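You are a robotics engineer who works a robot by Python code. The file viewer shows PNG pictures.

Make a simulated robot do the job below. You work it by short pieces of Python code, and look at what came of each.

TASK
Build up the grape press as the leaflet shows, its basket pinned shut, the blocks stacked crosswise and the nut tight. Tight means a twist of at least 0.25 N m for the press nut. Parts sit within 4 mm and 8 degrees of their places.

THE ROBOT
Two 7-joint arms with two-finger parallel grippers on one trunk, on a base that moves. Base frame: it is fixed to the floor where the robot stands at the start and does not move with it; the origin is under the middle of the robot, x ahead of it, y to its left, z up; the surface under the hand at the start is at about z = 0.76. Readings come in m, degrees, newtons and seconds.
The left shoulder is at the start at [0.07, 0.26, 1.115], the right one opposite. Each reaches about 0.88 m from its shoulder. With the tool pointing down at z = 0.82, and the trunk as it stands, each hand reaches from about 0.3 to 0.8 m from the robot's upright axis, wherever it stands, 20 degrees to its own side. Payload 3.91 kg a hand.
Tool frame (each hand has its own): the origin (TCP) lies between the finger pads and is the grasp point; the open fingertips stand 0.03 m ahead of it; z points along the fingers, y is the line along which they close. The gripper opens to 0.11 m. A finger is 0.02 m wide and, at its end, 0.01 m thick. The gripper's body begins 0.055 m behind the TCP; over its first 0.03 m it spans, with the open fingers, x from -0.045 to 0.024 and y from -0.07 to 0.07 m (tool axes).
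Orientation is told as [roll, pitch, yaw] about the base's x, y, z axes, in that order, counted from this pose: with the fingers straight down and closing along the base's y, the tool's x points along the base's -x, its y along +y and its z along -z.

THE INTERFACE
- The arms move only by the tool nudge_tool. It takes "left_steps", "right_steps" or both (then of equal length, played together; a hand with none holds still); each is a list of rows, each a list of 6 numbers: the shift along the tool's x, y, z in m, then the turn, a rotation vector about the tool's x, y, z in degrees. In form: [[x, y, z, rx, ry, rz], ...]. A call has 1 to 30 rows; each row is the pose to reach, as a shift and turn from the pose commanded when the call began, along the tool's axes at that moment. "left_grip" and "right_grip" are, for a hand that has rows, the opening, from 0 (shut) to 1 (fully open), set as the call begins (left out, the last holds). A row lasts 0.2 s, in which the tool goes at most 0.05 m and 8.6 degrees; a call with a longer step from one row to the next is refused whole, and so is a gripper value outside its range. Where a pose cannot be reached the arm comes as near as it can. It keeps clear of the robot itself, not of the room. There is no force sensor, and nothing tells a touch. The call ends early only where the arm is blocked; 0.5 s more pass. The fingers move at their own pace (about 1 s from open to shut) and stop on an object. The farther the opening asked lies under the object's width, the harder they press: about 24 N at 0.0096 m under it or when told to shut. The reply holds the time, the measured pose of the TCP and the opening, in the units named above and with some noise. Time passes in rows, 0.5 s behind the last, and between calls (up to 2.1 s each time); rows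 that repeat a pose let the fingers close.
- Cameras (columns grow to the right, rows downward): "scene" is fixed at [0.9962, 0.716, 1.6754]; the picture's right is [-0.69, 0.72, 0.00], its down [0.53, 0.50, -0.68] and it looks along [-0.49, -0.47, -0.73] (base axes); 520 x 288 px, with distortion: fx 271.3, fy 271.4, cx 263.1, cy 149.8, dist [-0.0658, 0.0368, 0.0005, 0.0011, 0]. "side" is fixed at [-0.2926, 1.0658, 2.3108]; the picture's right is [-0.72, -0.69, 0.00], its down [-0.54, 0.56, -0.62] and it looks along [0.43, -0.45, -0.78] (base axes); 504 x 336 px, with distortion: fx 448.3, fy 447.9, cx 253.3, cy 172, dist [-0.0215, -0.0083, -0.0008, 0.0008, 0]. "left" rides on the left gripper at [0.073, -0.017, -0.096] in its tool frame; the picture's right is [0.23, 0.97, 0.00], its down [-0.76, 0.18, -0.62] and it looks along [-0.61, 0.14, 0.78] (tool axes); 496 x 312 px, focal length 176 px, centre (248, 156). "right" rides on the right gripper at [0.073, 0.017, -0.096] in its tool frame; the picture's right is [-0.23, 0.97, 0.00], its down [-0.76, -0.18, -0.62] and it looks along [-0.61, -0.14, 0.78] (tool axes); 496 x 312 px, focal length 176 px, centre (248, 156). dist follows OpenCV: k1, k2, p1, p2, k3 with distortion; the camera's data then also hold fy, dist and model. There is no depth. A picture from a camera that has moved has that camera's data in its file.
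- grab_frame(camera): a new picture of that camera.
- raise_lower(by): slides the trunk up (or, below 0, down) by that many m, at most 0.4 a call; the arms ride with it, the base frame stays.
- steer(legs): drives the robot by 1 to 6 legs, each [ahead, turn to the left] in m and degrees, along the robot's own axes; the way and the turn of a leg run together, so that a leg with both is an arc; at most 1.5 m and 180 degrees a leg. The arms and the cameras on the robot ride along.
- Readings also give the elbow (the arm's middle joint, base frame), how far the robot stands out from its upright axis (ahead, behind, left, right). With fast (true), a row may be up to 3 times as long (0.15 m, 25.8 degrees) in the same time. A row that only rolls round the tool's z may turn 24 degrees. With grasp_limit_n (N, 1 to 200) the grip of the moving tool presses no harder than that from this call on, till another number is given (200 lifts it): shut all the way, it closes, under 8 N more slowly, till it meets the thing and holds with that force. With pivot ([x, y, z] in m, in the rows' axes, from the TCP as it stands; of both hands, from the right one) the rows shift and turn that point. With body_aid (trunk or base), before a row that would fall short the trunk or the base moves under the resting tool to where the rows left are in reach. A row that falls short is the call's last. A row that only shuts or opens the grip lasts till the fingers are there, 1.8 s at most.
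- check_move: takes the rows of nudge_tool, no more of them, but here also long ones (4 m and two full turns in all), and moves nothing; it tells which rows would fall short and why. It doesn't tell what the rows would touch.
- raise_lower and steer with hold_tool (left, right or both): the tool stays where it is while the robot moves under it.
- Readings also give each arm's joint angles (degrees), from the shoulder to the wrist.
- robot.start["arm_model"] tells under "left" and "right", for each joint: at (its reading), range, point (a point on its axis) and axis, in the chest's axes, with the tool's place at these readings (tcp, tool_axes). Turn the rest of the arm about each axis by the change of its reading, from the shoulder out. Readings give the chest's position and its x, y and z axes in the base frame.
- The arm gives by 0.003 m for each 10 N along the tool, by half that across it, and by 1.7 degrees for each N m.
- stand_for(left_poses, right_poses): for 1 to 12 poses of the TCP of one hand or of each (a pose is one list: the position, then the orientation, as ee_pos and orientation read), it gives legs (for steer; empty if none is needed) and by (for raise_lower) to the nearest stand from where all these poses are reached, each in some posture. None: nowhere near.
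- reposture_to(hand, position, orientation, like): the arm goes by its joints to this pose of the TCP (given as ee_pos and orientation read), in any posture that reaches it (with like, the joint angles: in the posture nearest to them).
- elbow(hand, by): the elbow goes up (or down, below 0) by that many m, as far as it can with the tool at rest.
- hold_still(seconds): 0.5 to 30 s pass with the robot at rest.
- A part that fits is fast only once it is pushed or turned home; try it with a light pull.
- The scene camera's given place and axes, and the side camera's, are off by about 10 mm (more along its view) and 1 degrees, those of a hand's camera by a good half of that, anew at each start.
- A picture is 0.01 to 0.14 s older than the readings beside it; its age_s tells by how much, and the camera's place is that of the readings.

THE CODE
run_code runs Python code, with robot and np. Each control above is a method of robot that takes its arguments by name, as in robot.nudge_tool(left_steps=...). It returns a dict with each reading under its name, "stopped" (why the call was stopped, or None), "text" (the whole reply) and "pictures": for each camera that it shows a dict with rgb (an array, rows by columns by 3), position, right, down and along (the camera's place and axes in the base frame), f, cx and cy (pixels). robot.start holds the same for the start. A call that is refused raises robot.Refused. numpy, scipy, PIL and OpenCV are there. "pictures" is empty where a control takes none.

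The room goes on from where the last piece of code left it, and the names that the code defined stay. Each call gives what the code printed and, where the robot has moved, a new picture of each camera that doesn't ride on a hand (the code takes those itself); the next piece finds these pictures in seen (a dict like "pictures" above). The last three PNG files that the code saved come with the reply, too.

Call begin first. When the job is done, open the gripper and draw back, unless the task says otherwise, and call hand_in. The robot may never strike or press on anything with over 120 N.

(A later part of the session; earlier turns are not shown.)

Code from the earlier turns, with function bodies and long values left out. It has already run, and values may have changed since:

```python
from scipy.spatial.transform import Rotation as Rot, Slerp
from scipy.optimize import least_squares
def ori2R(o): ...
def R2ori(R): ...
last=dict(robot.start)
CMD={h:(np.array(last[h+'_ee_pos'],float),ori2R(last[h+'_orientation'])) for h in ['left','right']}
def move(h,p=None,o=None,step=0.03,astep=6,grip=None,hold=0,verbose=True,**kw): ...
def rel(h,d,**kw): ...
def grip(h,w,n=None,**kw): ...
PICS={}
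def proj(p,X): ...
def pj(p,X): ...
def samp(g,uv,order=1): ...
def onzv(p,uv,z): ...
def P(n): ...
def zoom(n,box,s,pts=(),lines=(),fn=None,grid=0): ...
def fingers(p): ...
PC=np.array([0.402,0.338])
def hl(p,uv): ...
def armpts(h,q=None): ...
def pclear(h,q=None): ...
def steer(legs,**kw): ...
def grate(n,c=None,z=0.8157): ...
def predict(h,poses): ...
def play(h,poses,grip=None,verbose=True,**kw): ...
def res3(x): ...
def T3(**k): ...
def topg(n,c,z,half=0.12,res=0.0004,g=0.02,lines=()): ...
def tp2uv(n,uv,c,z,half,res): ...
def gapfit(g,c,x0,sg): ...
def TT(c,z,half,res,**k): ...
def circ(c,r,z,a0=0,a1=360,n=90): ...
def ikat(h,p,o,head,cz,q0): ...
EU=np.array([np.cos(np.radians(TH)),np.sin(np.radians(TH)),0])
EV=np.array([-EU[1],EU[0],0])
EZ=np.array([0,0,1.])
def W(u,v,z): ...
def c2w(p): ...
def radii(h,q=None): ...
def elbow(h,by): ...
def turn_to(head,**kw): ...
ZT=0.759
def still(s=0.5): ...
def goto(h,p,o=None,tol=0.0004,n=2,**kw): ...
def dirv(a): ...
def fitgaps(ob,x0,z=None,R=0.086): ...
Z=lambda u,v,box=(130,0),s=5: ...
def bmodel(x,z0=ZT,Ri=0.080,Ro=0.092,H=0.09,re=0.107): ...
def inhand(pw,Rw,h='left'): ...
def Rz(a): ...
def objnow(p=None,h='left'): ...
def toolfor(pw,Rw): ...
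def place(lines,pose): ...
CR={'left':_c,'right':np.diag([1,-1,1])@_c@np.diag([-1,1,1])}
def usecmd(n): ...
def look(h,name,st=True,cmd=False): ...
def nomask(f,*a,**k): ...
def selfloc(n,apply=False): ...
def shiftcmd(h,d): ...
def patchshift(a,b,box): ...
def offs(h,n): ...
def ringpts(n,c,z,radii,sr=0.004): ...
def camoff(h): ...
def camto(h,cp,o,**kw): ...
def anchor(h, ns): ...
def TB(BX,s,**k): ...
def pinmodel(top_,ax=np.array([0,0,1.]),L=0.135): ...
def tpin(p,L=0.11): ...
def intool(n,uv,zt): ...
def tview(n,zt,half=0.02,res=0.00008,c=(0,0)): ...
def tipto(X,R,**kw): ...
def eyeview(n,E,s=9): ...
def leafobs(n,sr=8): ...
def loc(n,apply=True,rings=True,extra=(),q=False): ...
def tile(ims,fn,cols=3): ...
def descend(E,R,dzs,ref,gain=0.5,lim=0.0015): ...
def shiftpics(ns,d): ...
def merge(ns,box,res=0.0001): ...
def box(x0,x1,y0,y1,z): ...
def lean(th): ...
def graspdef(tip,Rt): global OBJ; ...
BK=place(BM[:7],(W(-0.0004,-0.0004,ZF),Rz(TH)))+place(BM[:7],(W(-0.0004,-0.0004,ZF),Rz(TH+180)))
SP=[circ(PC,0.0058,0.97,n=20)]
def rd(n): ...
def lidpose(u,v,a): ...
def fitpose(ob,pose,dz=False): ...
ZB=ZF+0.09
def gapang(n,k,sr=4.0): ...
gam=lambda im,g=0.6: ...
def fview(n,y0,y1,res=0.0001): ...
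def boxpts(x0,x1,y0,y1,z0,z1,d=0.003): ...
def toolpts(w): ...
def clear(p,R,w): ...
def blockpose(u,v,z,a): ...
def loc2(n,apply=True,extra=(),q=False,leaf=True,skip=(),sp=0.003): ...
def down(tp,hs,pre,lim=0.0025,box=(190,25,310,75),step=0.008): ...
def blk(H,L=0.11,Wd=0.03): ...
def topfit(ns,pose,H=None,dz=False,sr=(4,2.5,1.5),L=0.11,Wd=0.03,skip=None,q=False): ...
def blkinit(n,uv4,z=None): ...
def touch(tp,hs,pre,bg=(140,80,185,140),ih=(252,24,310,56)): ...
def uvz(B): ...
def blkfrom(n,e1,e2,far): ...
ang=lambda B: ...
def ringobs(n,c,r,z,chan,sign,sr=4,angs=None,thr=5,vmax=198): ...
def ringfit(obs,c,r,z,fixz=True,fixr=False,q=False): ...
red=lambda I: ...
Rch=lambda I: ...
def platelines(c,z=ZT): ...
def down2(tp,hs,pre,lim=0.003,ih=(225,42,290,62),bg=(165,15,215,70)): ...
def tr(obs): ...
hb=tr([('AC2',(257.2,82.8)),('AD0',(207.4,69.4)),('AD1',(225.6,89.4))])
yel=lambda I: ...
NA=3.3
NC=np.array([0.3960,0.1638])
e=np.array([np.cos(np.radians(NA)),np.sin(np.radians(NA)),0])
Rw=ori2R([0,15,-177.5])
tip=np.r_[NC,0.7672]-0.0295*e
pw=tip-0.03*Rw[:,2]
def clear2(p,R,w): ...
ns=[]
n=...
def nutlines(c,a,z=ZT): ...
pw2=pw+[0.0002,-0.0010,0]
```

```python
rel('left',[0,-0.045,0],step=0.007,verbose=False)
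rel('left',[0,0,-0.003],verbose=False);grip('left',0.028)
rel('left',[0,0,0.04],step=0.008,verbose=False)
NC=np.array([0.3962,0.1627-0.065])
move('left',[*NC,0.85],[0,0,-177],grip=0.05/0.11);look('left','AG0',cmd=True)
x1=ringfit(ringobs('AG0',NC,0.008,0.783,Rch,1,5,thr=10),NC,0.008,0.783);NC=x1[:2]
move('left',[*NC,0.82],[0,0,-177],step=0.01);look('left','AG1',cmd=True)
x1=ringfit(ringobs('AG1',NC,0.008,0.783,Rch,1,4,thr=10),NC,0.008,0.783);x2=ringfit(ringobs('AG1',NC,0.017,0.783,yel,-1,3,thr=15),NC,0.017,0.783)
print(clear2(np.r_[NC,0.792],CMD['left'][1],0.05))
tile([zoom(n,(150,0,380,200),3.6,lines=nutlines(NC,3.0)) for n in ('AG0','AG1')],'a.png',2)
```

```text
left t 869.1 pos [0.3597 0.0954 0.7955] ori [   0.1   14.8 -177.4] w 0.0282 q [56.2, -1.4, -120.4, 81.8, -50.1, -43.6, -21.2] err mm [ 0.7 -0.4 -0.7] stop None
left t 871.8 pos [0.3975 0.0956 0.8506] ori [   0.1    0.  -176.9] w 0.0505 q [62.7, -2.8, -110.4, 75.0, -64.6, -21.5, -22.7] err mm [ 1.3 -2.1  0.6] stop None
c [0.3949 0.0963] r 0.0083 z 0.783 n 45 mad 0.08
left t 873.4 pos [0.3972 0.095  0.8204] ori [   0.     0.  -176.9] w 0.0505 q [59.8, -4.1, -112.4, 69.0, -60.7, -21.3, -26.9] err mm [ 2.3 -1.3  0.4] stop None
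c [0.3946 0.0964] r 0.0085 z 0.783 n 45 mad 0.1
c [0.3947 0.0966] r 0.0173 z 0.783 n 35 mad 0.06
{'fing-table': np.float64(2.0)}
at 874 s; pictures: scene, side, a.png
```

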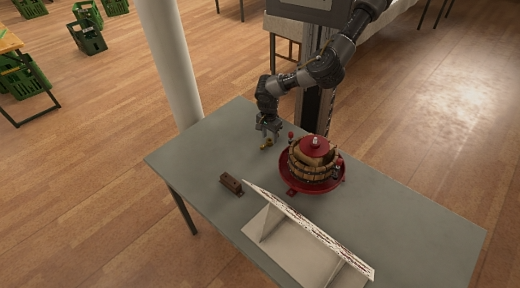

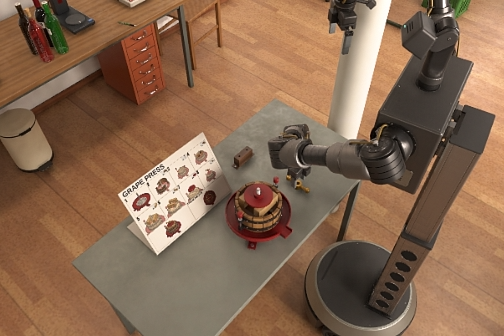

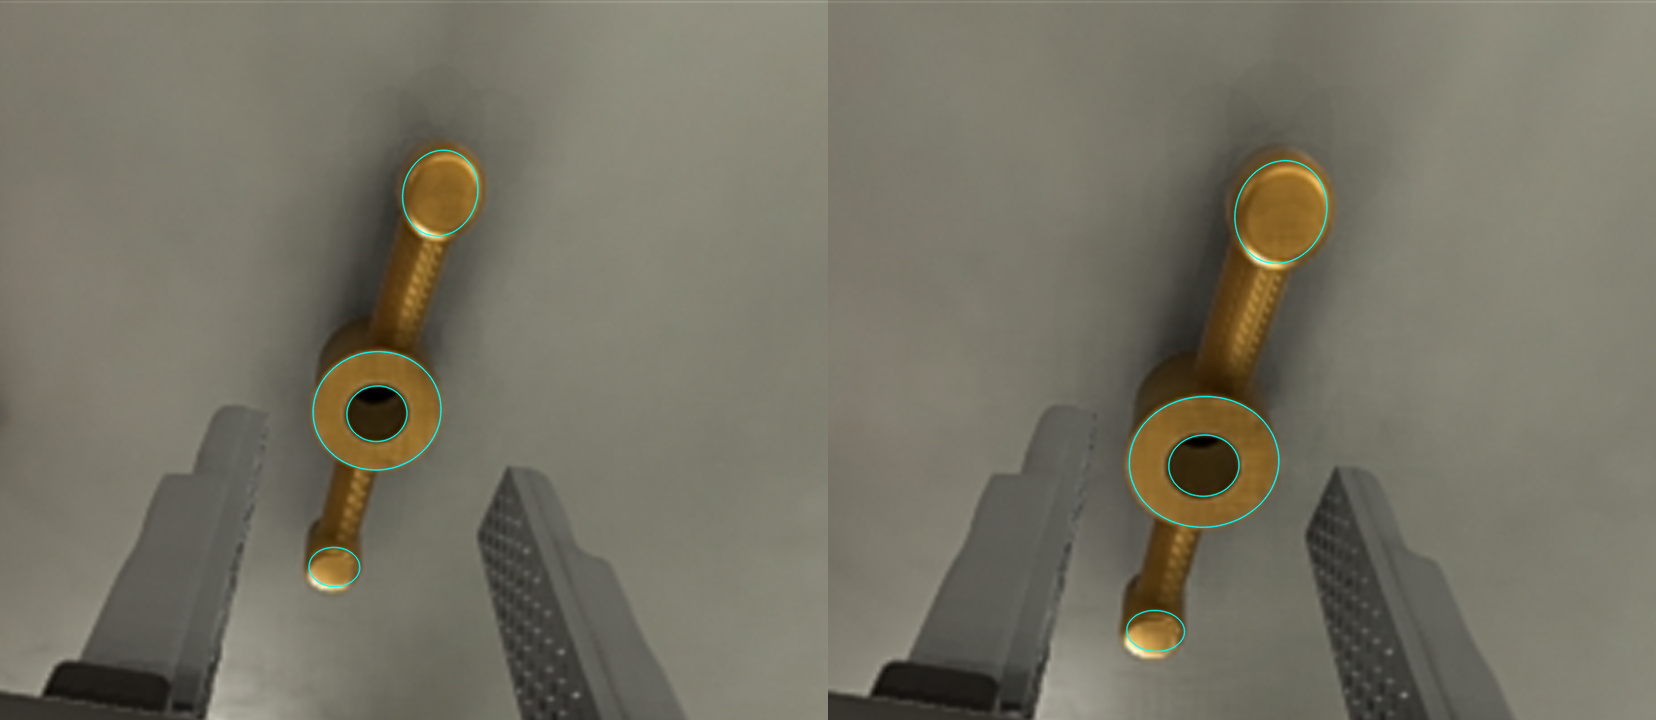

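```python
NC=np.array([0.3948,0.0965])
move('left',[*NC,0.7935],[0,0,-177],step=0.007);look('left','AG2',cmd=True)
def nutin(n,dz,q=True):
    m,R=PICS[n]['tool'];z=m[2]-dz
    a=ringfit(ringobs(n,m,0.0083,z,Rch,1,4,thr=6),m,0.0083,z,q=q)
    ax=np.degrees(np.arctan2(R[1,0],R[0,0]));angs=np.r_[np.arange(-160,-20,8),np.arange(20,160,8)]+ax
    b=ringfit(ringobs(n,a,0.0172,z,yel,-1,3,thr=10,angs=angs),a,0.0172,z,q=q)
    print(n,'hole',(R.T@np.r_[a[:2]-m[:2],0]*1000).round(2)[:2],a[2].round(4),'hub',(R.T@np.r_[b[:2]-m[:2],0]*1000).round(2)[:2],b[2].round(4));return a,b
nutin('AG2',0.0105)
grip('left',0.0,n=35);look('left','AG3',cmd=True);nutin('AG3',0.0105)
rel('left',[0,0,0.02],step=0.007);rel('left',[0,0,0.12]);look('left','AG4',cmd=True);nutin('AG4',0.0105)
m=PICS['AG4']['tool'][0]
tile([zoom('AG3',(150,0,380,200),3.6,lines=nutlines(NC,3.0)),zoom('AG4',(150,0,380,200),3.6,lines=nutlines(m,3.0,m[2]-0.0345))],'a.png',2)
```

```text
left t 875.1 pos [0.395  0.0964 0.7932] ori [   0.     0.  -176.9] w 0.0505 q [57.2, -5.3, -114.0, 63.2, -57.2, -20.3, -31.0] err mm [ 0.2 -0.1 -0.3] stop None
AG2 hole [-0.4   0.82] 0.0085 hub [-0.27  0.7 ] 0.0175
left t 876.6 pos [0.3952 0.0963 0.7933] ori [   0.     0.1 -176.9] w 0.0335 q [57.2, -5.3, -114.0, 63.2, -57.2, -20.4, -31.0] err mm [ 0.4 -0.2 -0.2] stop None
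AG3 hole [-0.68  0.84] 0.0085 hub [-0.59  0.78] 0.0175
left t 878.1 pos [0.397  0.0941 0.8141] ori [   0.1    0.1 -176.9] w 0.0335 q [59.1, -4.3, -112.5, 67.9, -60.0, -21.4, -27.9] err mm [ 2.2 -2.4  0.6] stop None
left t 879.3 pos [0.3955 0.0964 0.9332] ori [   0.     0.  -176.9] w 0.0335 q [73.0, -1.8, -109.0, 89.9, -71.6, -17.0, -8.7] err mm [ 0.7 -0.1 -0.3] stop None
AG4 hole [-0.74  0.84] 0.0085 hub [-0.58  0.85] 0.0174
at 880 s; pictures: scene, side, a.png
```

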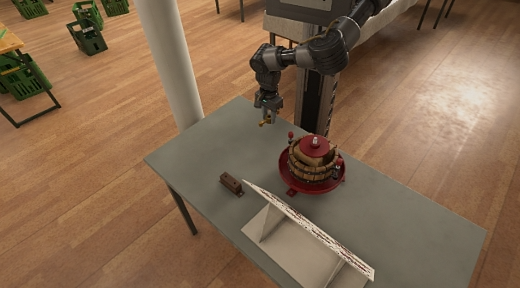

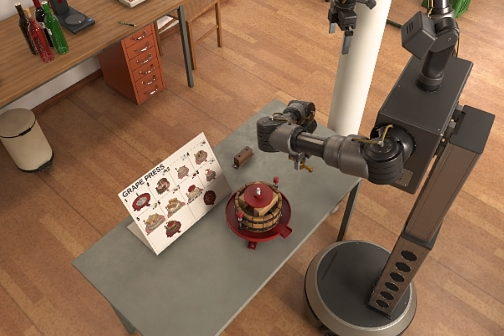

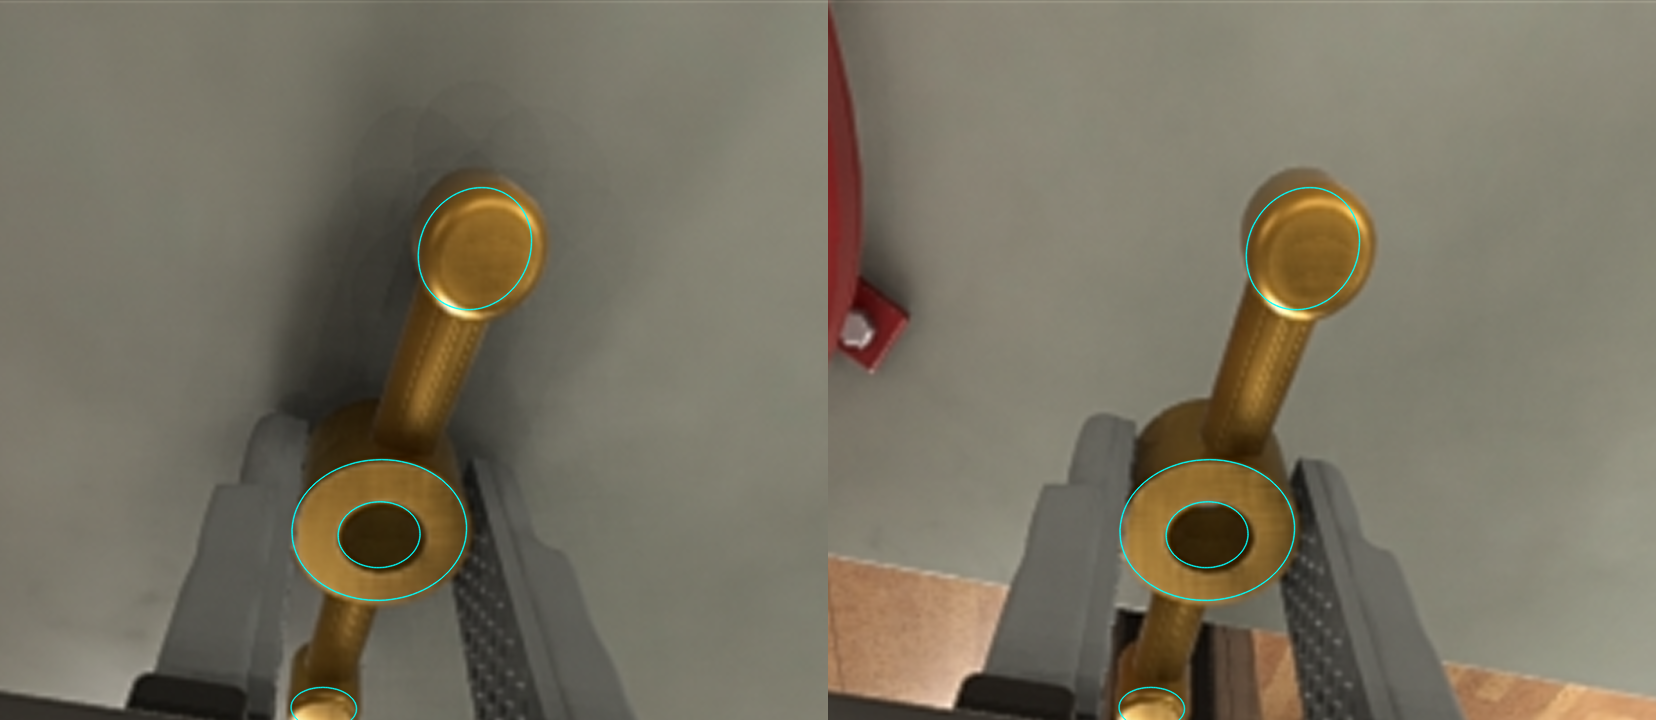

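```python
move('left',[0.40,0.12,1.05],[0,0,-150])
move('left',[0.39,0.25,1.05],[0,0,-70])
move('left',[0.39,0.30,1.04],[0,0,5])
move('left',[PC[0]+0.0,PC[1]-0.045,1.02],[0,0,5]);look('left','AH0',cmd=True);x=loc2('AH0',apply=False);print(rd('AH0')*1000)
wh=lambda I:I[...,2]
zoom('AH0',(150,0,400,210),4,lines=BK+SP+platelines(PC,0.922),fn='a.png');
```

```text
left t 881.3 pos [0.3999 0.1196 1.0491] ori [   0.2    0.2 -149.9] w 0.0335 q [91.8, 0.9, -110.5, 106.0, -69.8, -4.1, 30.4] err mm [-0.1 -0.4 -0.9] stop None
left t 884.6 pos [0.3913 0.2501 1.0497] ori [  0.    0.  -69.6] w 0.0335 q [92.0, 20.9, -111.3, 114.9, -70.5, -6.9, 99.1] err mm [ 1.3  0.1 -0.3] stop None
left t 887.8 pos [0.3911 0.3    1.0395] ori [-0.1  0.2  5.2] w 0.0335 q [88.5, 29.0, -108.3, 113.2, -72.9, -8.4, 164.6] err mm [ 1.1  0.  -0.5] stop None
left t 888.7 pos [0.4034 0.2922 1.0208] ori [-0.1  0.2  5.1] w 0.0335 q [86.1, 26.8, -108.7, 108.6, -71.6, -9.5, 162.2] err mm [ 1.4 -0.8  0.8] stop None
AH0 true-assumed mm [ 1.7  -0.1  -1.95] deg [-0.01  0.06  0.19] n 14 gaps [0, 7, 8, 9, 10, 11, 12, 13] [ 0.2  0.9  0.5  0.1 -0.1 -0.3 -0.1  0.3]
[ 1.6197 -0.6381 -0.05  ]
at 889 s; pictures: scene, side, a.png
```

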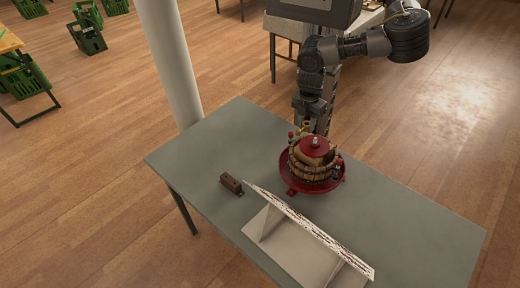

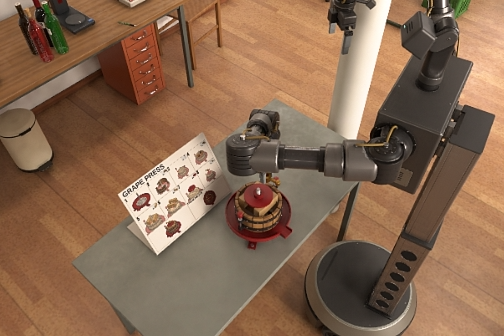

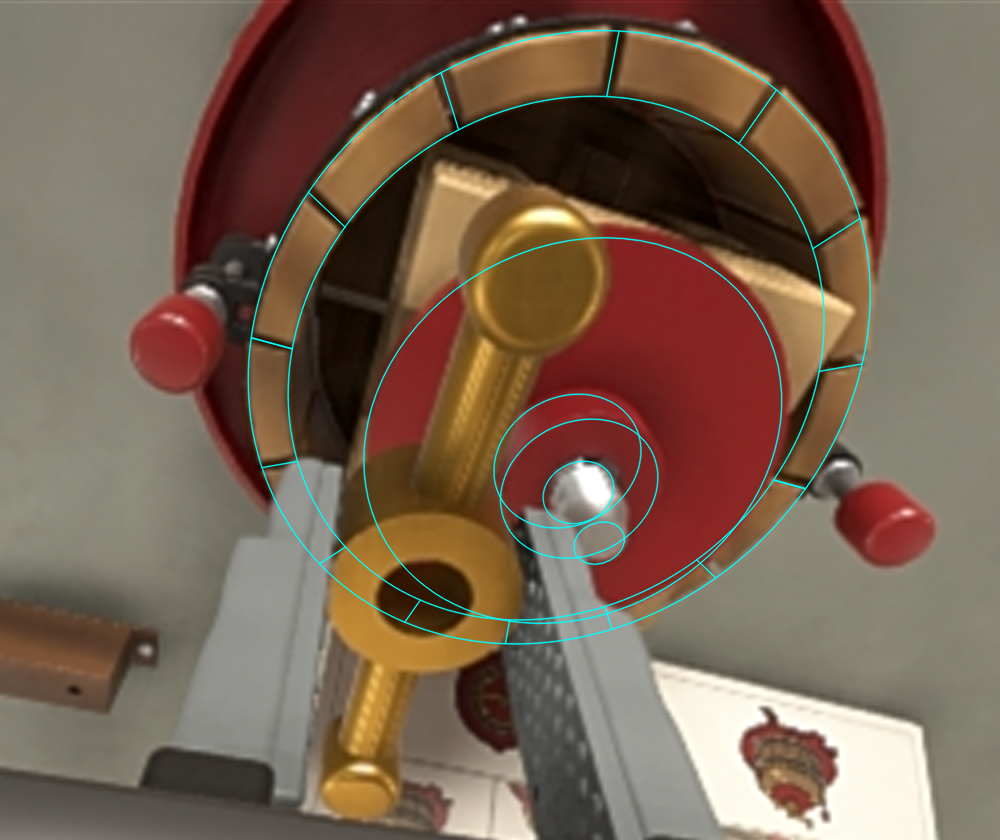

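```python
def tipfit(n,c=None,q=False):
    c=PC if c is None else c
    p=P(n);ax=np.degrees(np.arctan2(*(np.r_[c,0]-p['position'])[1::-1]))
    return ringfit(ringobs(n,c,0.0058,0.970,wh,-1,3.5,thr=8,angs=ax+np.arange(-90,91,6)),c,0.0058,0.970,fixr=True,q=q)
move('left',[PC[0]+0.022,PC[1]-0.045,1.02],step=0.01);look('left','AH1',cmd=True);loc2('AH1',apply=False);t1=tipfit('AH1')
move('left',[PC[0]+0.028,PC[1]+0.028,1.02],step=0.015);look('left','AH2',cmd=True);loc2('AH2',apply=False);t2=tipfit('AH2')
print(rd('AH1')*1000,rd('AH2')*1000)
ims=[]
for n,t in(('AH1',t1),('AH2',t2)):
    c=proj(P(n),np.r_[PC,0.96])[0];ims.append(zoom(n,(int(c[0])-40,int(c[1])-40,int(c[0])+40,int(c[1])+40),9,lines=SP+[circ(t,0.0058,0.97)]))
tile(ims,'a.png',2)
```

```text
left t 890.8 pos [0.4246 0.2926 1.0189] ori [-0.1  0.2  5.1] w 0.0335 q [86.2, 25.4, -108.2, 103.4, -71.4, -7.7, 158.6] err mm [ 0.6 -0.4 -1.1] stop None
AH1 true-assumed mm [ 0.89  0.9  -2.03] deg [-0.09  0.05  0.15] n 14 gaps [0, 1, 7, 8, 9, 13] [ 0.   0.2  1.1  0.4 -0.1 -0. ]
c [0.4012 0.3376] r 0.0058 z 0.97 n 31 mad 0.07
left t 892.8 pos [0.4284 0.365  1.0191] ori [-0.1  0.2  5.1] w 0.0335 q [87.7, 33.6, -109.9, 100.3, -69.5, -5.4, 147.4] err mm [-1.6 -1.  -0.9] stop None
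AH2 true-assumed mm [0.51 0.62 1.91] deg [-0.19  0.75 -0.05] n 17 gaps [0, 1, 2, 3, 6, 7, 8] [ 0.2  0.1  0.1 -0.6  0.2  0.5  0.1]
c [0.4024 0.3375] r 0.0058 z 0.97 n 31 mad 0.16
[ 0.6697  0.1119 -0.7   ] [-0.8803 -0.4381 -0.7   ]
at 893 s; pictures: scene, side, a.png
```

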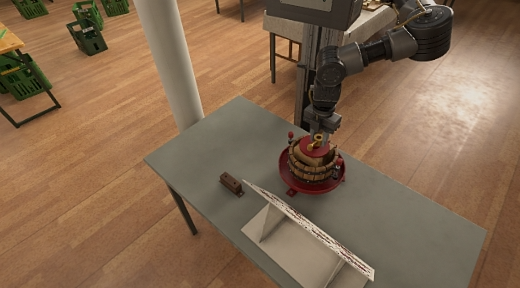

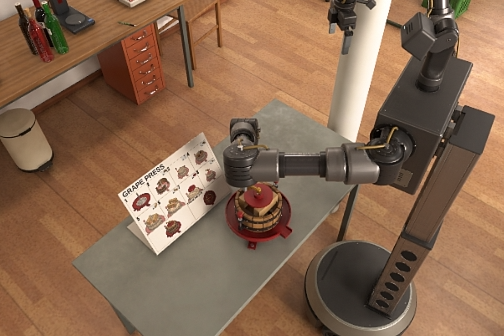

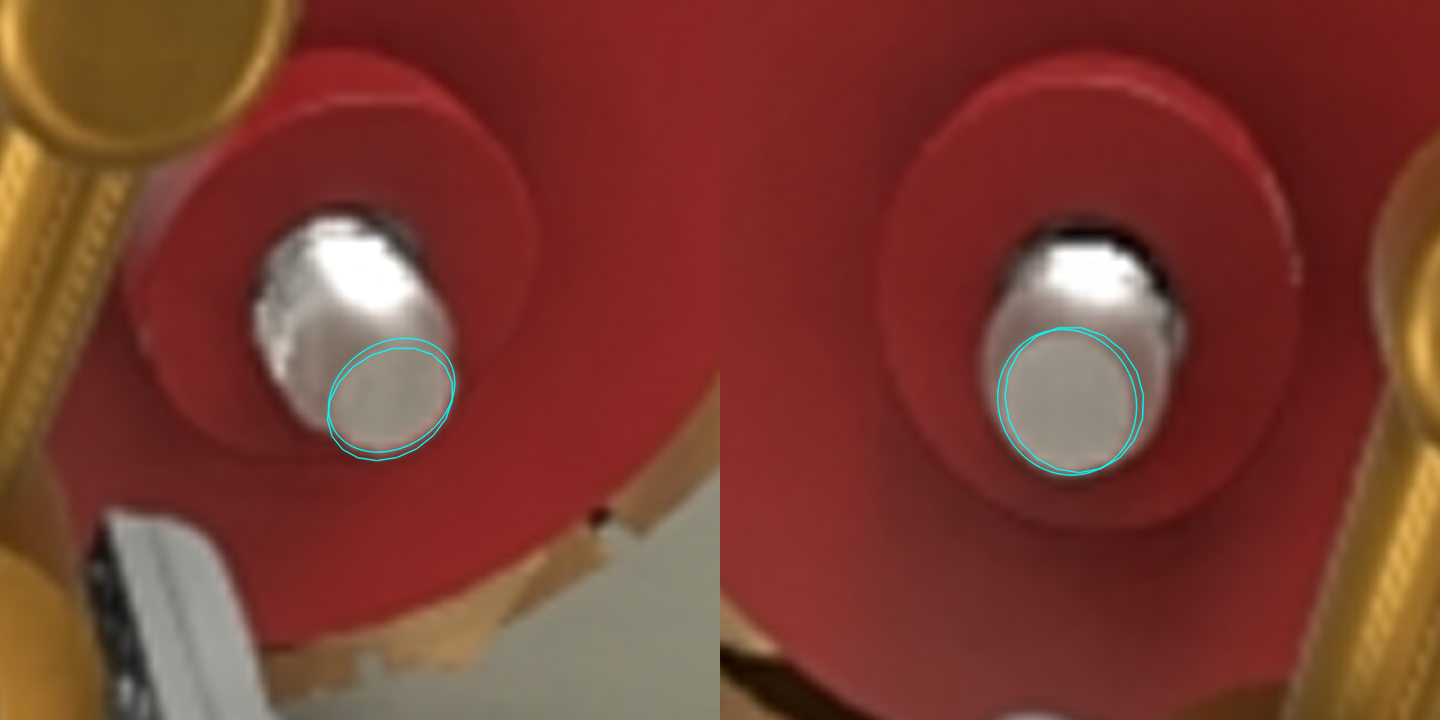

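```python
SC=np.array([0.4016,0.3376]);NO=np.array([0.0002,0.0003,0])
def nutpose(z,yaw):
    R=ori2R([0,0,yaw]);return np.r_[SC,z]-R@NO,R
tp=nutpose(0.0,5)
move('left',tp[0]+[0,0,1.018],tp[1],step=0.012)
ns=down2(tp,[1.010,1.006,1.002,0.999,0.996,0.993,0.990,0.987,0.984],'AI',lim=0.0022,ih=(235,125,285,170),bg=(165,15,215,70))
zoom(ns[-1],(150,0,400,210),4,lines=BK+SP,fn='a.png');
```

```text
left t 894.5 pos [0.4004 0.3367 1.0176] ori [-0.1  0.1  5.1] w 0.0335 q [86.7, 32.8, -109.9, 107.8, -70.1, -8.9, 155.3] err mm [-1.4 -0.6 -0.4] stop None
AI0 1.01 rd [-0.4 -0.6 -0.5] inhand [-0.  0.  1.] bg [0.01 0.   1.  ] w 0.0335
AI1 1.006 rd [-0.6  0.4  0.4] inhand [-0.02  0.03  1.  ] bg [-1.18 -0.08  0.99] w 0.0335
AI2 1.002 rd [-0.6 -0.4 -0.3] inhand [-0.04  0.03  0.99] bg [-0.99  0.86  0.99] w 0.0335
AI3 0.999 rd [-0.7  0.6  0.2] inhand [-0.17  0.36  0.98] bg [-0.36 -0.74  0.98] w 0.0335
AI4 0.996 rd [ 0.2 -0.2  2.1] inhand [-0.17  0.34  0.97] bg [0.02 0.03 1.  ] w 0.0335
AI5 0.993 rd [ 0.2 -0.3  5.1] inhand [-0.16  0.36  0.97] bg [-0.11 -0.04  1.  ] w 0.0335
contact?
at 901 s; pictures: scene, side, a.png
```

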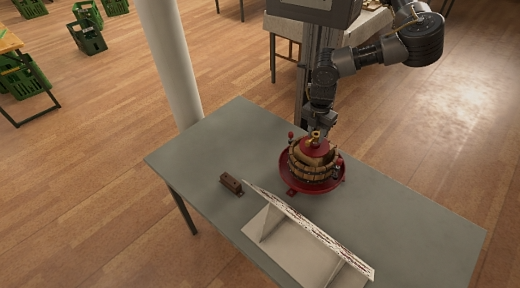

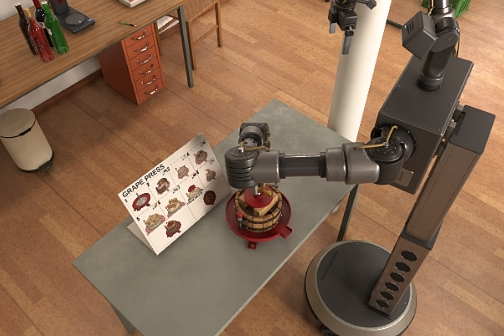

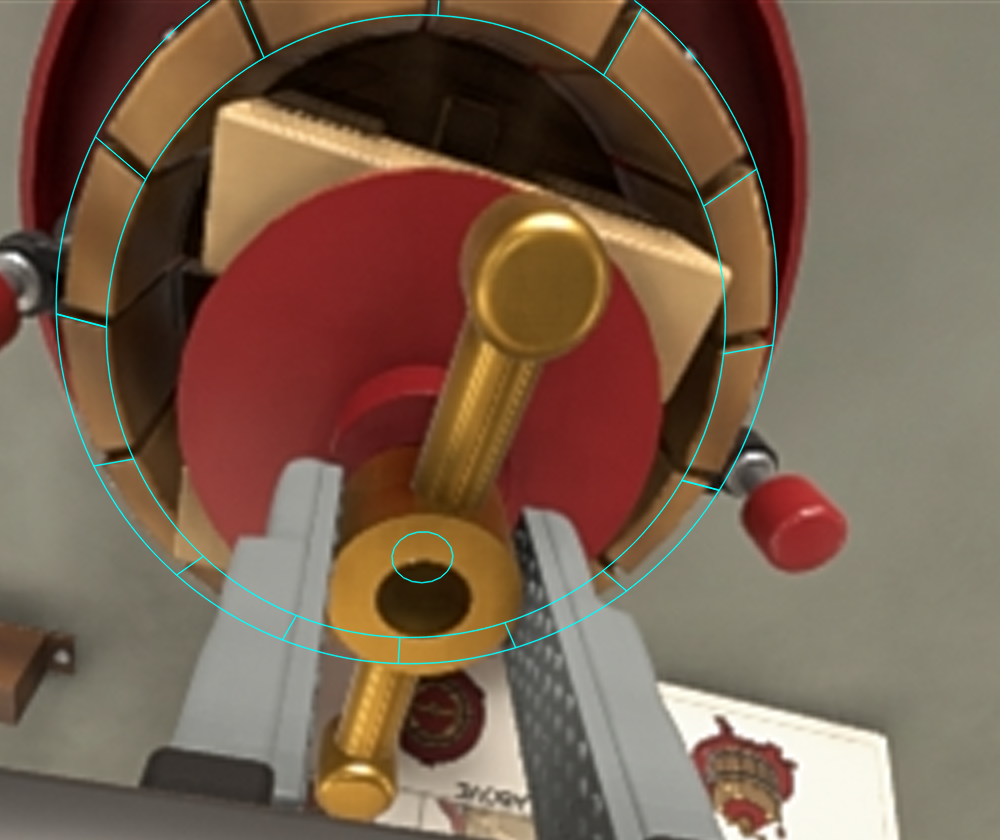

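```python
LOG=[]
def yawnow():
    R=CMD['left'][1];return R2ori(R)[2]
def screw(y0,y1,z0,z1,astep=8):
    k=int(np.ceil(abs(y1-y0)/astep));poses=[nutpose(z0+(z1-z0)*t,y0+(y1-y0)*t) for t in np.linspace(0,1,k+1)[1:]]
    play('left',poses,None,False)
def probe(n,ref=None):
    look('left',n,cmd=True);p=PICS[n];m,R=p['cmd'];pos,Rc_,tool=p['raw']
    dr=(Rot.from_matrix(Rc_@(R@CR['left']).T).as_rotvec()+Rot.from_matrix(tool[1]@R.T).as_rotvec())/2;r=rd(n)
    s=f"{n} yaw {yawnow():.1f} zc {m[2]:.4f} z {m[2]+r[2]:.4f} rd {(r*1000).round(1)} drot {np.degrees(dr).round(2)} j7 {last['left_joint angles'][6]} w {last['left_gripper_width']}"
    if ref: s+=f" knob {patchshift(ref,n,(268,52,302,88))} hub {patchshift(ref,n,(235,125,285,170))}"
    print(s);LOG.append((n,yawnow(),m[2]+r[2]));return r,np.degrees(dr)
move('left',*nutpose(0.9955,5),verbose=False);probe('AJ0')
y=5;z=0.9955
for i in range(1,5):
    screw(y,y-45,z,z-0.0003);y-=45;z-=0.0003
    r,dr=probe('AJ%d'%i,'AJ0')
    if abs(dr[2])>1.2 or np.abs(r[:2]).max()>0.004: break
zoom('AJ%d'%i,(150,0,400,210),4,lines=BK+SP,fn='a.png');
```

```text
AJ0 yaw 5.0 zc 0.9955 z 0.9981 rd [ 0.2 -0.3  2.6] drot [-0.21  0.16  0.03] j7 153.2 w 0.0335
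AJ1 yaw -40.0 zc 0.9952 z 0.9972 rd [0.5 0.1 2. ] drot [-0.02  0.09  0.31] j7 109.1 w 0.0335 knob [-4.66  1.86  0.47] hub [-0.11  0.01  0.88]
AJ2 yaw -85.0 zc 0.9949 z 0.9959 rd [0.6 0.4 1. ] drot [0.05 0.1  0.03] j7 65.6 w 0.0335 knob [-1.14  0.21  0.29] hub [-0.07  0.07  0.8 ]
AJ3 yaw -130.0 zc 0.9946 z 0.9954 rd [ 1.5 -0.4  0.8] drot [0.1  0.01 0.17] j7 22.0 w 0.0335 knob [-1.12  1.95  0.41] hub [-0.22  0.09  0.77]
AJ4 yaw -175.0 zc 0.9943 z 0.9957 rd [ 0.6 -0.5  1.4] drot [ 0.12 -0.1   0.48] j7 -23.1 w 0.0335 knob [0.27 1.84 0.39] hub [ 0.24 -0.06  0.88]
at 911 s; pictures: scene, side, a.png
```

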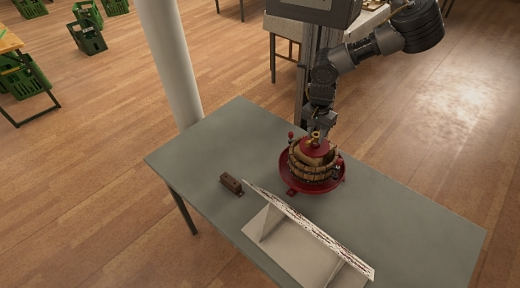

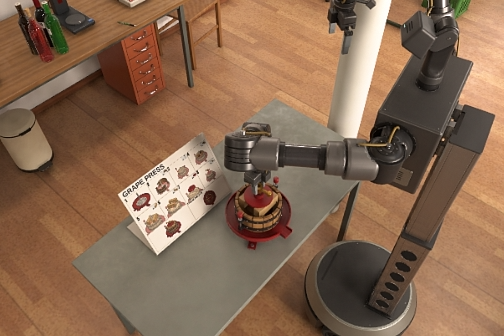

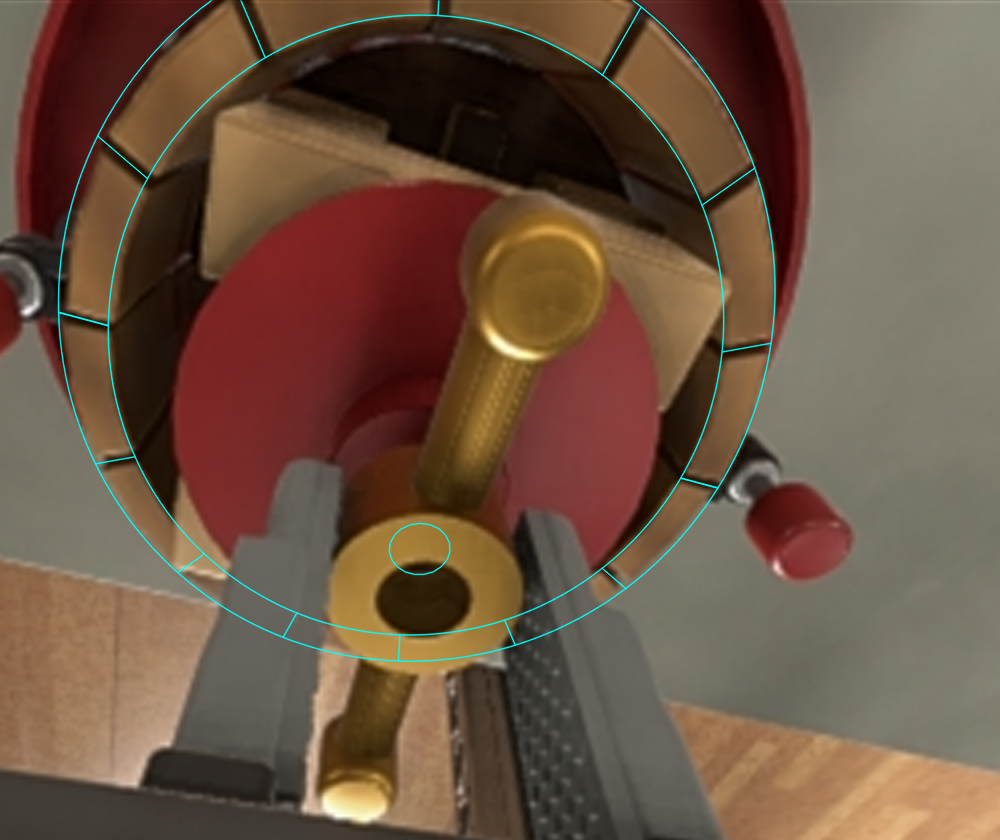

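```python
for i in range(5,8):
    screw(y,y-45,z,z-0.0006);y-=45;z-=0.0006
    r,dr=probe('AJ%d'%i,'AJ0')
    if abs(dr[2])>1.2 or np.abs(r[:2]).max()>0.004: break
move('left',*nutpose(z+0.005,y),step=0.003,verbose=False);probe('AK0','AJ%d'%i)
print(patchshift('AJ%d'%i,'AK0',(165,15,215,70)))
move('left',*nutpose(z+0.0015,y),step=0.003,verbose=False);probe('AK1','AJ%d'%i)
zoom('AK1',(150,0,400,210),4,lines=BK+SP,fn='a.png');
```

```text
AJ5 yaw 140.0 zc 0.9937 z 0.9948 rd [ 0.3 -0.9  1. ] drot [-0.05 -0.21  0.19] j7 -68.8 w 0.0335 knob [-1.25  1.67  0.3 ] hub [-0.04 -0.17  0.68]
AJ6 yaw 95.0 zc 0.9931 z 0.9958 rd [-0.9 -1.   2.7] drot [-0.23 -0.04  0.16] j7 -113.9 w 0.0335 knob [-4.03  3.08  0.56] hub [0.26 0.58 0.41]
AJ7 yaw 50.0 zc 0.9925 z 0.9949 rd [-0.3 -0.8  2.4] drot [-0.04 -0.06 -0.03] j7 -158.4 w 0.0335 knob [-3.2   2.84  0.61] hub [0.18 0.08 0.64]
AK0 yaw 50.0 zc 0.9975 z 0.9950 rd [-0.3 -0.8 -2.6] drot [-0.04 -0.05 -0.03] j7 -158.2 w 0.0335 knob [-0.04  0.01  1.  ] hub [0.02 0.02 1.  ]
[ 0.01 -0.01  1.  ]
AK1 yaw 50.0 zc 0.9940 z 0.9949 rd [-0.3 -0.8  0.9] drot [-0.04 -0.06 -0.03] j7 -158.3 w 0.0335 knob [-0.04  0.01  1.  ] hub [0.02 0.02 1.  ]
at 919 s; pictures: scene, side, a.png
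```

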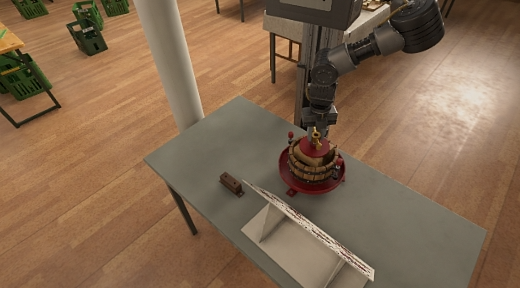

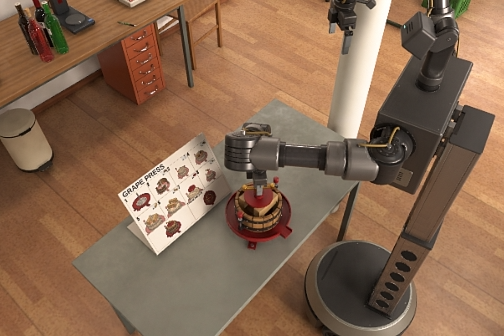

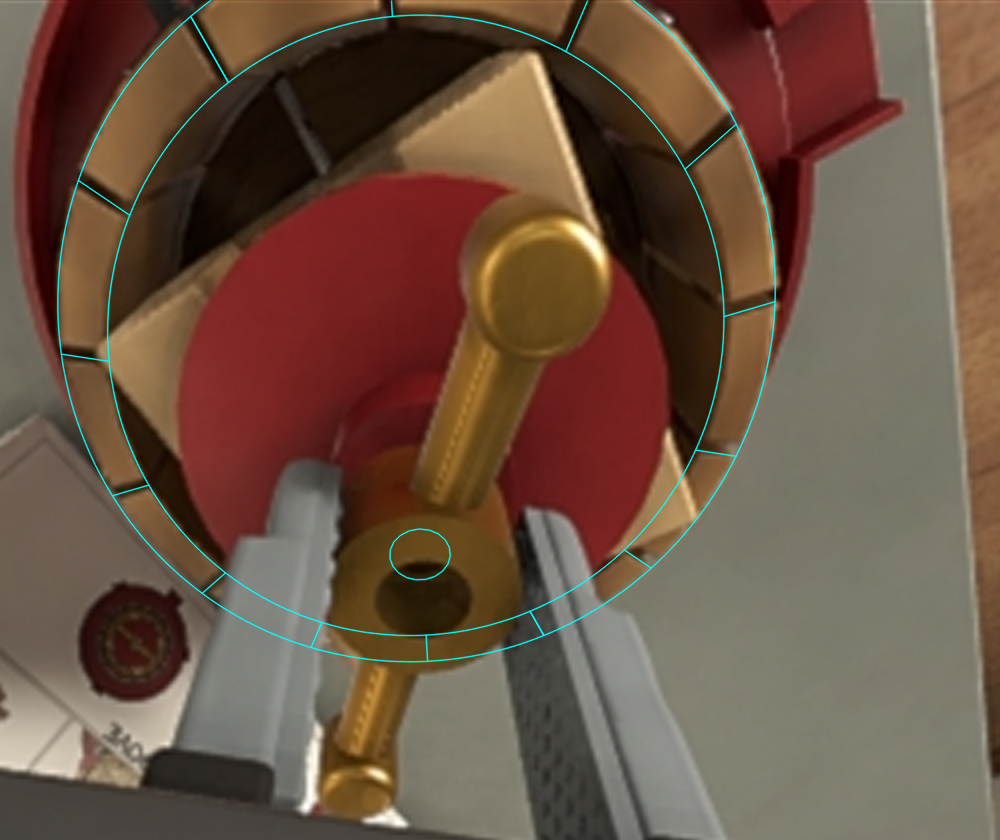

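```python
def knob(n):
    # angle of the near wing in the tool frame (deg, about world z)
    p=P(n);m,R=PICS[n]['tool'];rgb=p['rgb'].astype(float);out=[]
    ax=np.degrees(np.arctan2(R[1,0],R[0,0]));aa=np.arange(-60,60.01,0.1);z=m[2]-0.018
    rr=np.linspace(0.028,0.040,7)
    X=np.stack([m[0]+rr[:,None]*np.cos(np.radians(ax+aa)),m[1]+rr[:,None]*np.sin(np.radians(ax+aa)),np.full((7,len(aa)),z)],-1)
    uv,_=pj(p,X);g=samp((rgb[...,1]-rgb[...,2])/(rgb[...,0]+10),uv);g=np.nan_to_num(g)
    w=np.clip(g-0.12,0,0.12);return float(np.mean((w*aa).sum(1)/w.sum(1))),float(np.mean(w.sum(1)/0.12*0.1))
for n in ['AJ0','AJ1','AJ2','AJ3','AJ4','AJ5','AJ6','AJ7']: print(n,np.round(knob(n),2))
def regrip(y0,y1,z,n=25):
    move('left',*nutpose(z,y0),verbose=False);grip('left',0.05,verbose=False)
    move('left',*nutpose(z+0.033,y0),step=0.011,verbose=False)
    screw(y0,y1,z+0.033,z+0.033)
    move('left',*nutpose(z+0.008,y1),step=0.011,verbose=False);move('left',*nutpose(z,y1),step=0.005,verbose=False)
    grip('left',0.0,n=n,verbose=False)
z=0.9947
regrip(-310,-130,z);probe('AL0');print(knob('AL0'))
screw(-130,-310,z-0.0005,z-0.0025);probe('AL1');print(knob('AL1'));z-=0.002
tile([zoom(n,(150,0,400,210),3.5) for n in ('AL0','AL1')],'a.png',2)
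```

```text
AJ0 [-4.29 23.31]
AJ1 [-4.79 24.09]
AJ2 [-4.34 24.51]
AJ3 [-4.45 24.17]
AJ4 [-3.15 22.69]
AJ5 [-3.33 23.34]
AJ6 [-3.17 23.82]
AJ7 [-3.21 22.85]
AL0 yaw -130.0 zc 0.9947 z 0.9945 rd [-0.6 -1.3 -0.3] drot [-0.18 -0.    0.04] j7 17.5 w 0.0338
(-3.824247993060309, 23.87591825545821)
AL1 yaw 50.0 zc 0.9922 z 0.9925 rd [1.6 1.  0.3] drot [ 0.21 -0.05  0.02] j7 -158.7 w 0.0338
(-2.8496517406892488, 22.715184854952895)
at 936 s; pictures: scene, side, a.png
```

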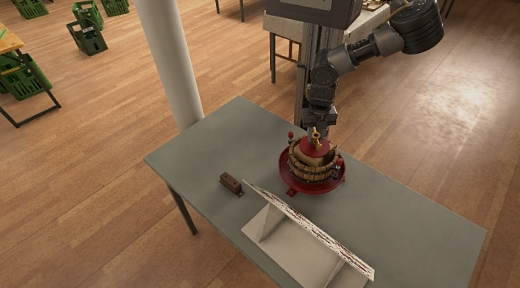

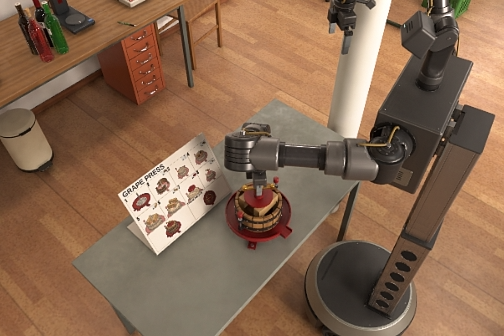

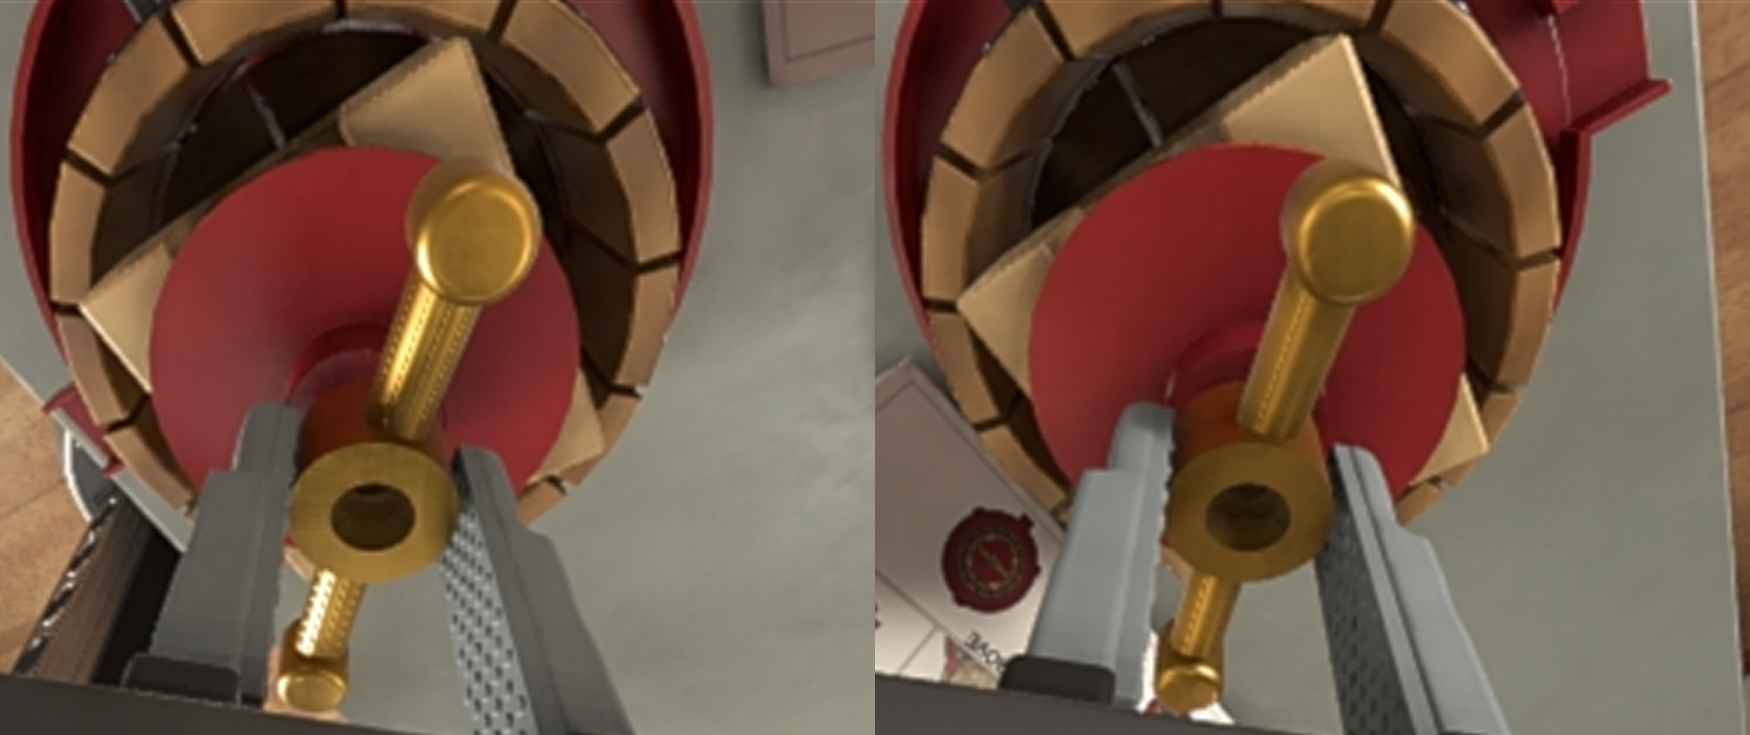

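```python
def stroke(tag,z,nseg=2,n=25):
    regrip(-310,-130,z,n);probe(tag+'0');k0=knob(tag+'0')[0];y=-130
    for i in range(1,nseg+1):
        d=180/nseg;screw(y,y-d,z-0.0003,z-0.0003-0.002/nseg);y-=d;z-=0.002/nseg
        r,dr=probe(tag+str(i));k=knob(tag+str(i))[0];print('   wing',round(k0,1),round(k,1))
        if dr[2]>0.8 or k-k0>3.5 or r[2]>0.003: return z,y,True
    return z,y,False
for tag in ['AM','AN','AO','AP']:
    z,y,stop=stroke(tag,z)
    if stop: break
print(z,y,stop)
zoom(LOG[-1][0],(150,0,400,210),4,fn='a.png');
```

```text
AM0 yaw -130.0 zc 0.9927 z 0.9931 rd [ 0.7 -1.1  0.4] drot [-0.17 -0.11  0.29] j7 17.6 w 0.0338
AM1 yaw 140.0 zc 0.9914 z 0.9919 rd [ 0.3 -0.1  0.5] drot [-0.14  0.09  0.44] j7 -70.0 w 0.0338
   wing -3.5 -3.0
AM2 yaw 50.0 zc 0.9904 z 0.9901 rd [ 0.6 -0.1 -0.4] drot [0.03 0.07 0.08] j7 -158.8 w 0.0338
   wing -3.5 -2.7
AN0 yaw -130.0 zc 0.9907 z 0.9907 rd [ 0.1 -1.  -0.1] drot [-0.13 -0.09  0.28] j7 17.2 w 0.0334
AN1 yaw 140.0 zc 0.9894 z 0.9895 rd [-0.1  0.4  0.1] drot [-0.1   0.    0.18] j7 -70.8 w 0.0334
   wing -3.2 -3.1
AN2 yaw 50.0 zc 0.9884 z 0.9882 rd [ 1.4  0.6 -0.2] drot [ 0.06  0.1  -0.12] j7 -159.1 w 0.0334
   wing -3.2 -3.0
AO0 yaw -130.0 zc 0.9887 z 0.9890 rd [-0.4 -1.6  0.3] drot [-0.25 -0.03  0.34] j7 16.9 w 0.0336
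AO1 yaw 140.0 zc 0.9874 z 0.9870 rd [ 0.3  0.4 -0.4] drot [-0.19  0.08  0.04] j7 -70.8 w 0.0336
   wing -3.1 -3.4
AO2 yaw 50.0 zc 0.9864 z 0.9862 rd [ 1.5  0.4 -0.2] drot [0.1  0.14 0.16] j7 -159.0 w 0.0336
   wing -3.1 -3.2
AP0 yaw -130.0 zc 0.9867 z 0.9866 rd [ 0.1 -0.7 -0.1] drot [-0.04 -0.13  0.11] j7 16.7 w 0.0335
AP1 yaw 140.0 zc 0.9854 z 0.9854 rd [-0.5  0.3  0. ] drot [-0.07  0.02  0.24] j7 -70.4 w 0.0335
   wing -3.3 -3.8
AP2 yaw 50.0 zc 0.9844 z 0.9839 rd [ 1.2  0.8 -0.5] drot [ 0.07  0.17 -0.03] j7 -159.2 w 0.0335
   wing -3.3 -3.7
0.9847 -310.0 False
at 1008 s; pictures: scene, side, a.png
```

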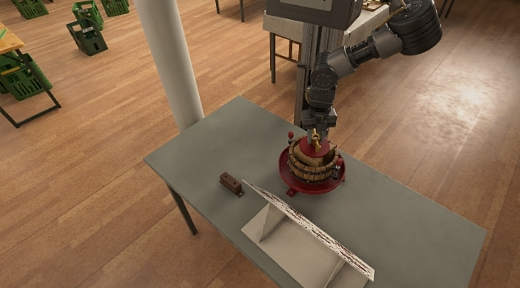

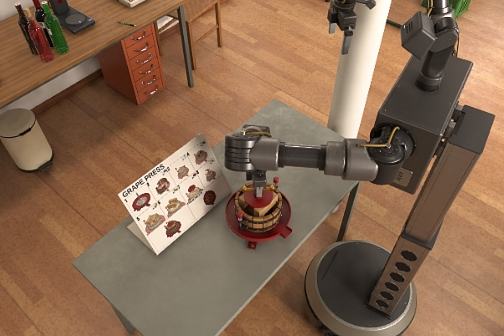

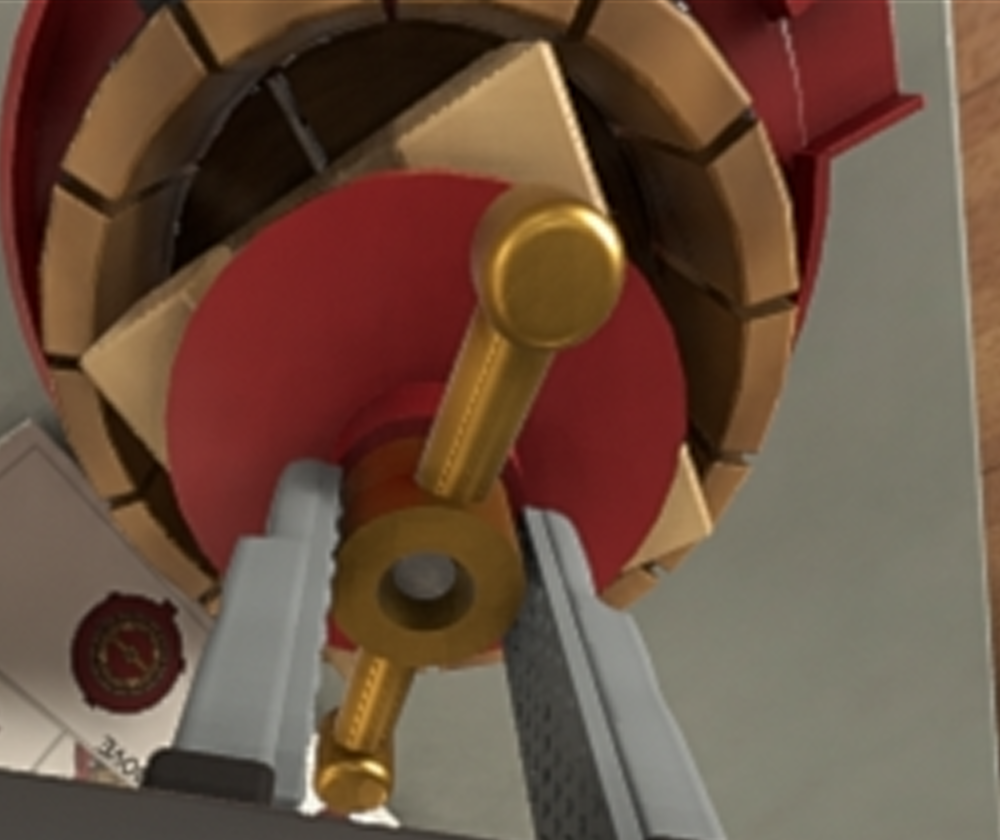

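```python
def fine(tag,z,y,yend,d=20,pitch=0.0046,k0=None):
    i=0
    while y-d>=yend-1e-6:
        i+=1;dz=pitch*d/360;screw(y,y-d,z,z-dz,astep=5);y-=d;z-=dz
        r,dr=probe(tag+str(i));k=knob(tag+str(i))[0];print('   wing',round(k0,1),round(k,1))
        if dr[2]>0.7 or k-k0>2.2 or r[2]>0.003: return z,y,True
    return z,y,False
z=0.9832
regrip(-310,-130,z,25);probe('AQ0');k0=knob('AQ0')[0]
z,y,stop=fine('AQ',z,-130,-310,k0=k0);print(z,y,stop)
tile([zoom(n,(150,0,400,210),3.5) for n in ('AQ0',LOG[-1][0])],'a.png',2)
```

```text
AQ0 yaw -130.0 zc 0.9832 z 0.9834 rd [ 0.3 -0.6  0.3] drot [-0.07  0.08  0.38] j7 16.4 w 0.0333
AQ1 yaw -150.0 zc 0.9829 z 0.9832 rd [ 0.5 -0.4  0.3] drot [-0.12  0.02  0.3 ] j7 -2.7 w 0.0333
   wing -4.1 -4.5
AQ2 yaw -170.0 zc 0.9827 z 0.9829 rd [-0.3 -0.2  0.2] drot [-0.1  0.1  0.3] j7 -22.4 w 0.0333
   wing -4.1 -4.4
AQ3 yaw 170.0 zc 0.9824 z 0.9832 rd [ 0.  -0.1  0.8] drot [-0.08  0.05  0.12] j7 -42.3 w 0.0333
   wing -4.1 -4.3
AQ4 yaw 150.0 zc 0.9822 z 0.9829 rd [-0.2  0.7  0.7] drot [-0.09  0.04  0.12] j7 -61.9 w 0.0333
   wing -4.1 -4.4
AQ5 yaw 130.0 zc 0.9819 z 0.9820 rd [0.1 0.3 0.1] drot [-0.16 -0.08  0.2 ] j7 -81.3 w 0.0333
   wing -4.1 -4.5
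AQ6 yaw 110.0 zc 0.9817 z 0.9816 rd [ 0.1 -0.2 -0.1] drot [-0.05 -0.07  0.11] j7 -100.5 w 0.0333
   wing -4.1 -4.9
AQ7 yaw 90.0 zc 0.9814 z 0.9819 rd [-0.1 -0.9  0.5] drot [-0.02 -0.03  0.14] j7 -120.0 w 0.0333
   wing -4.1 -5.0
AQ8 yaw 70.0 zc 0.9812 z 0.9810 rd [ 0.2 -0.3 -0.1] drot [-0.02 -0.13  0.15] j7 -140.1 w 0.0333
   wing -4.1 -4.7
AQ9 yaw 50.0 zc 0.9809 z 0.9809 rd [ 0.9 -0.1  0. ] drot [-0.08 -0.24  0.39] j7 -159.4 w 0.0333
   wing -4.1 -4.7
0.9808999999999999 -310 False
at 1035 s; pictures: scene, side, a.png
```

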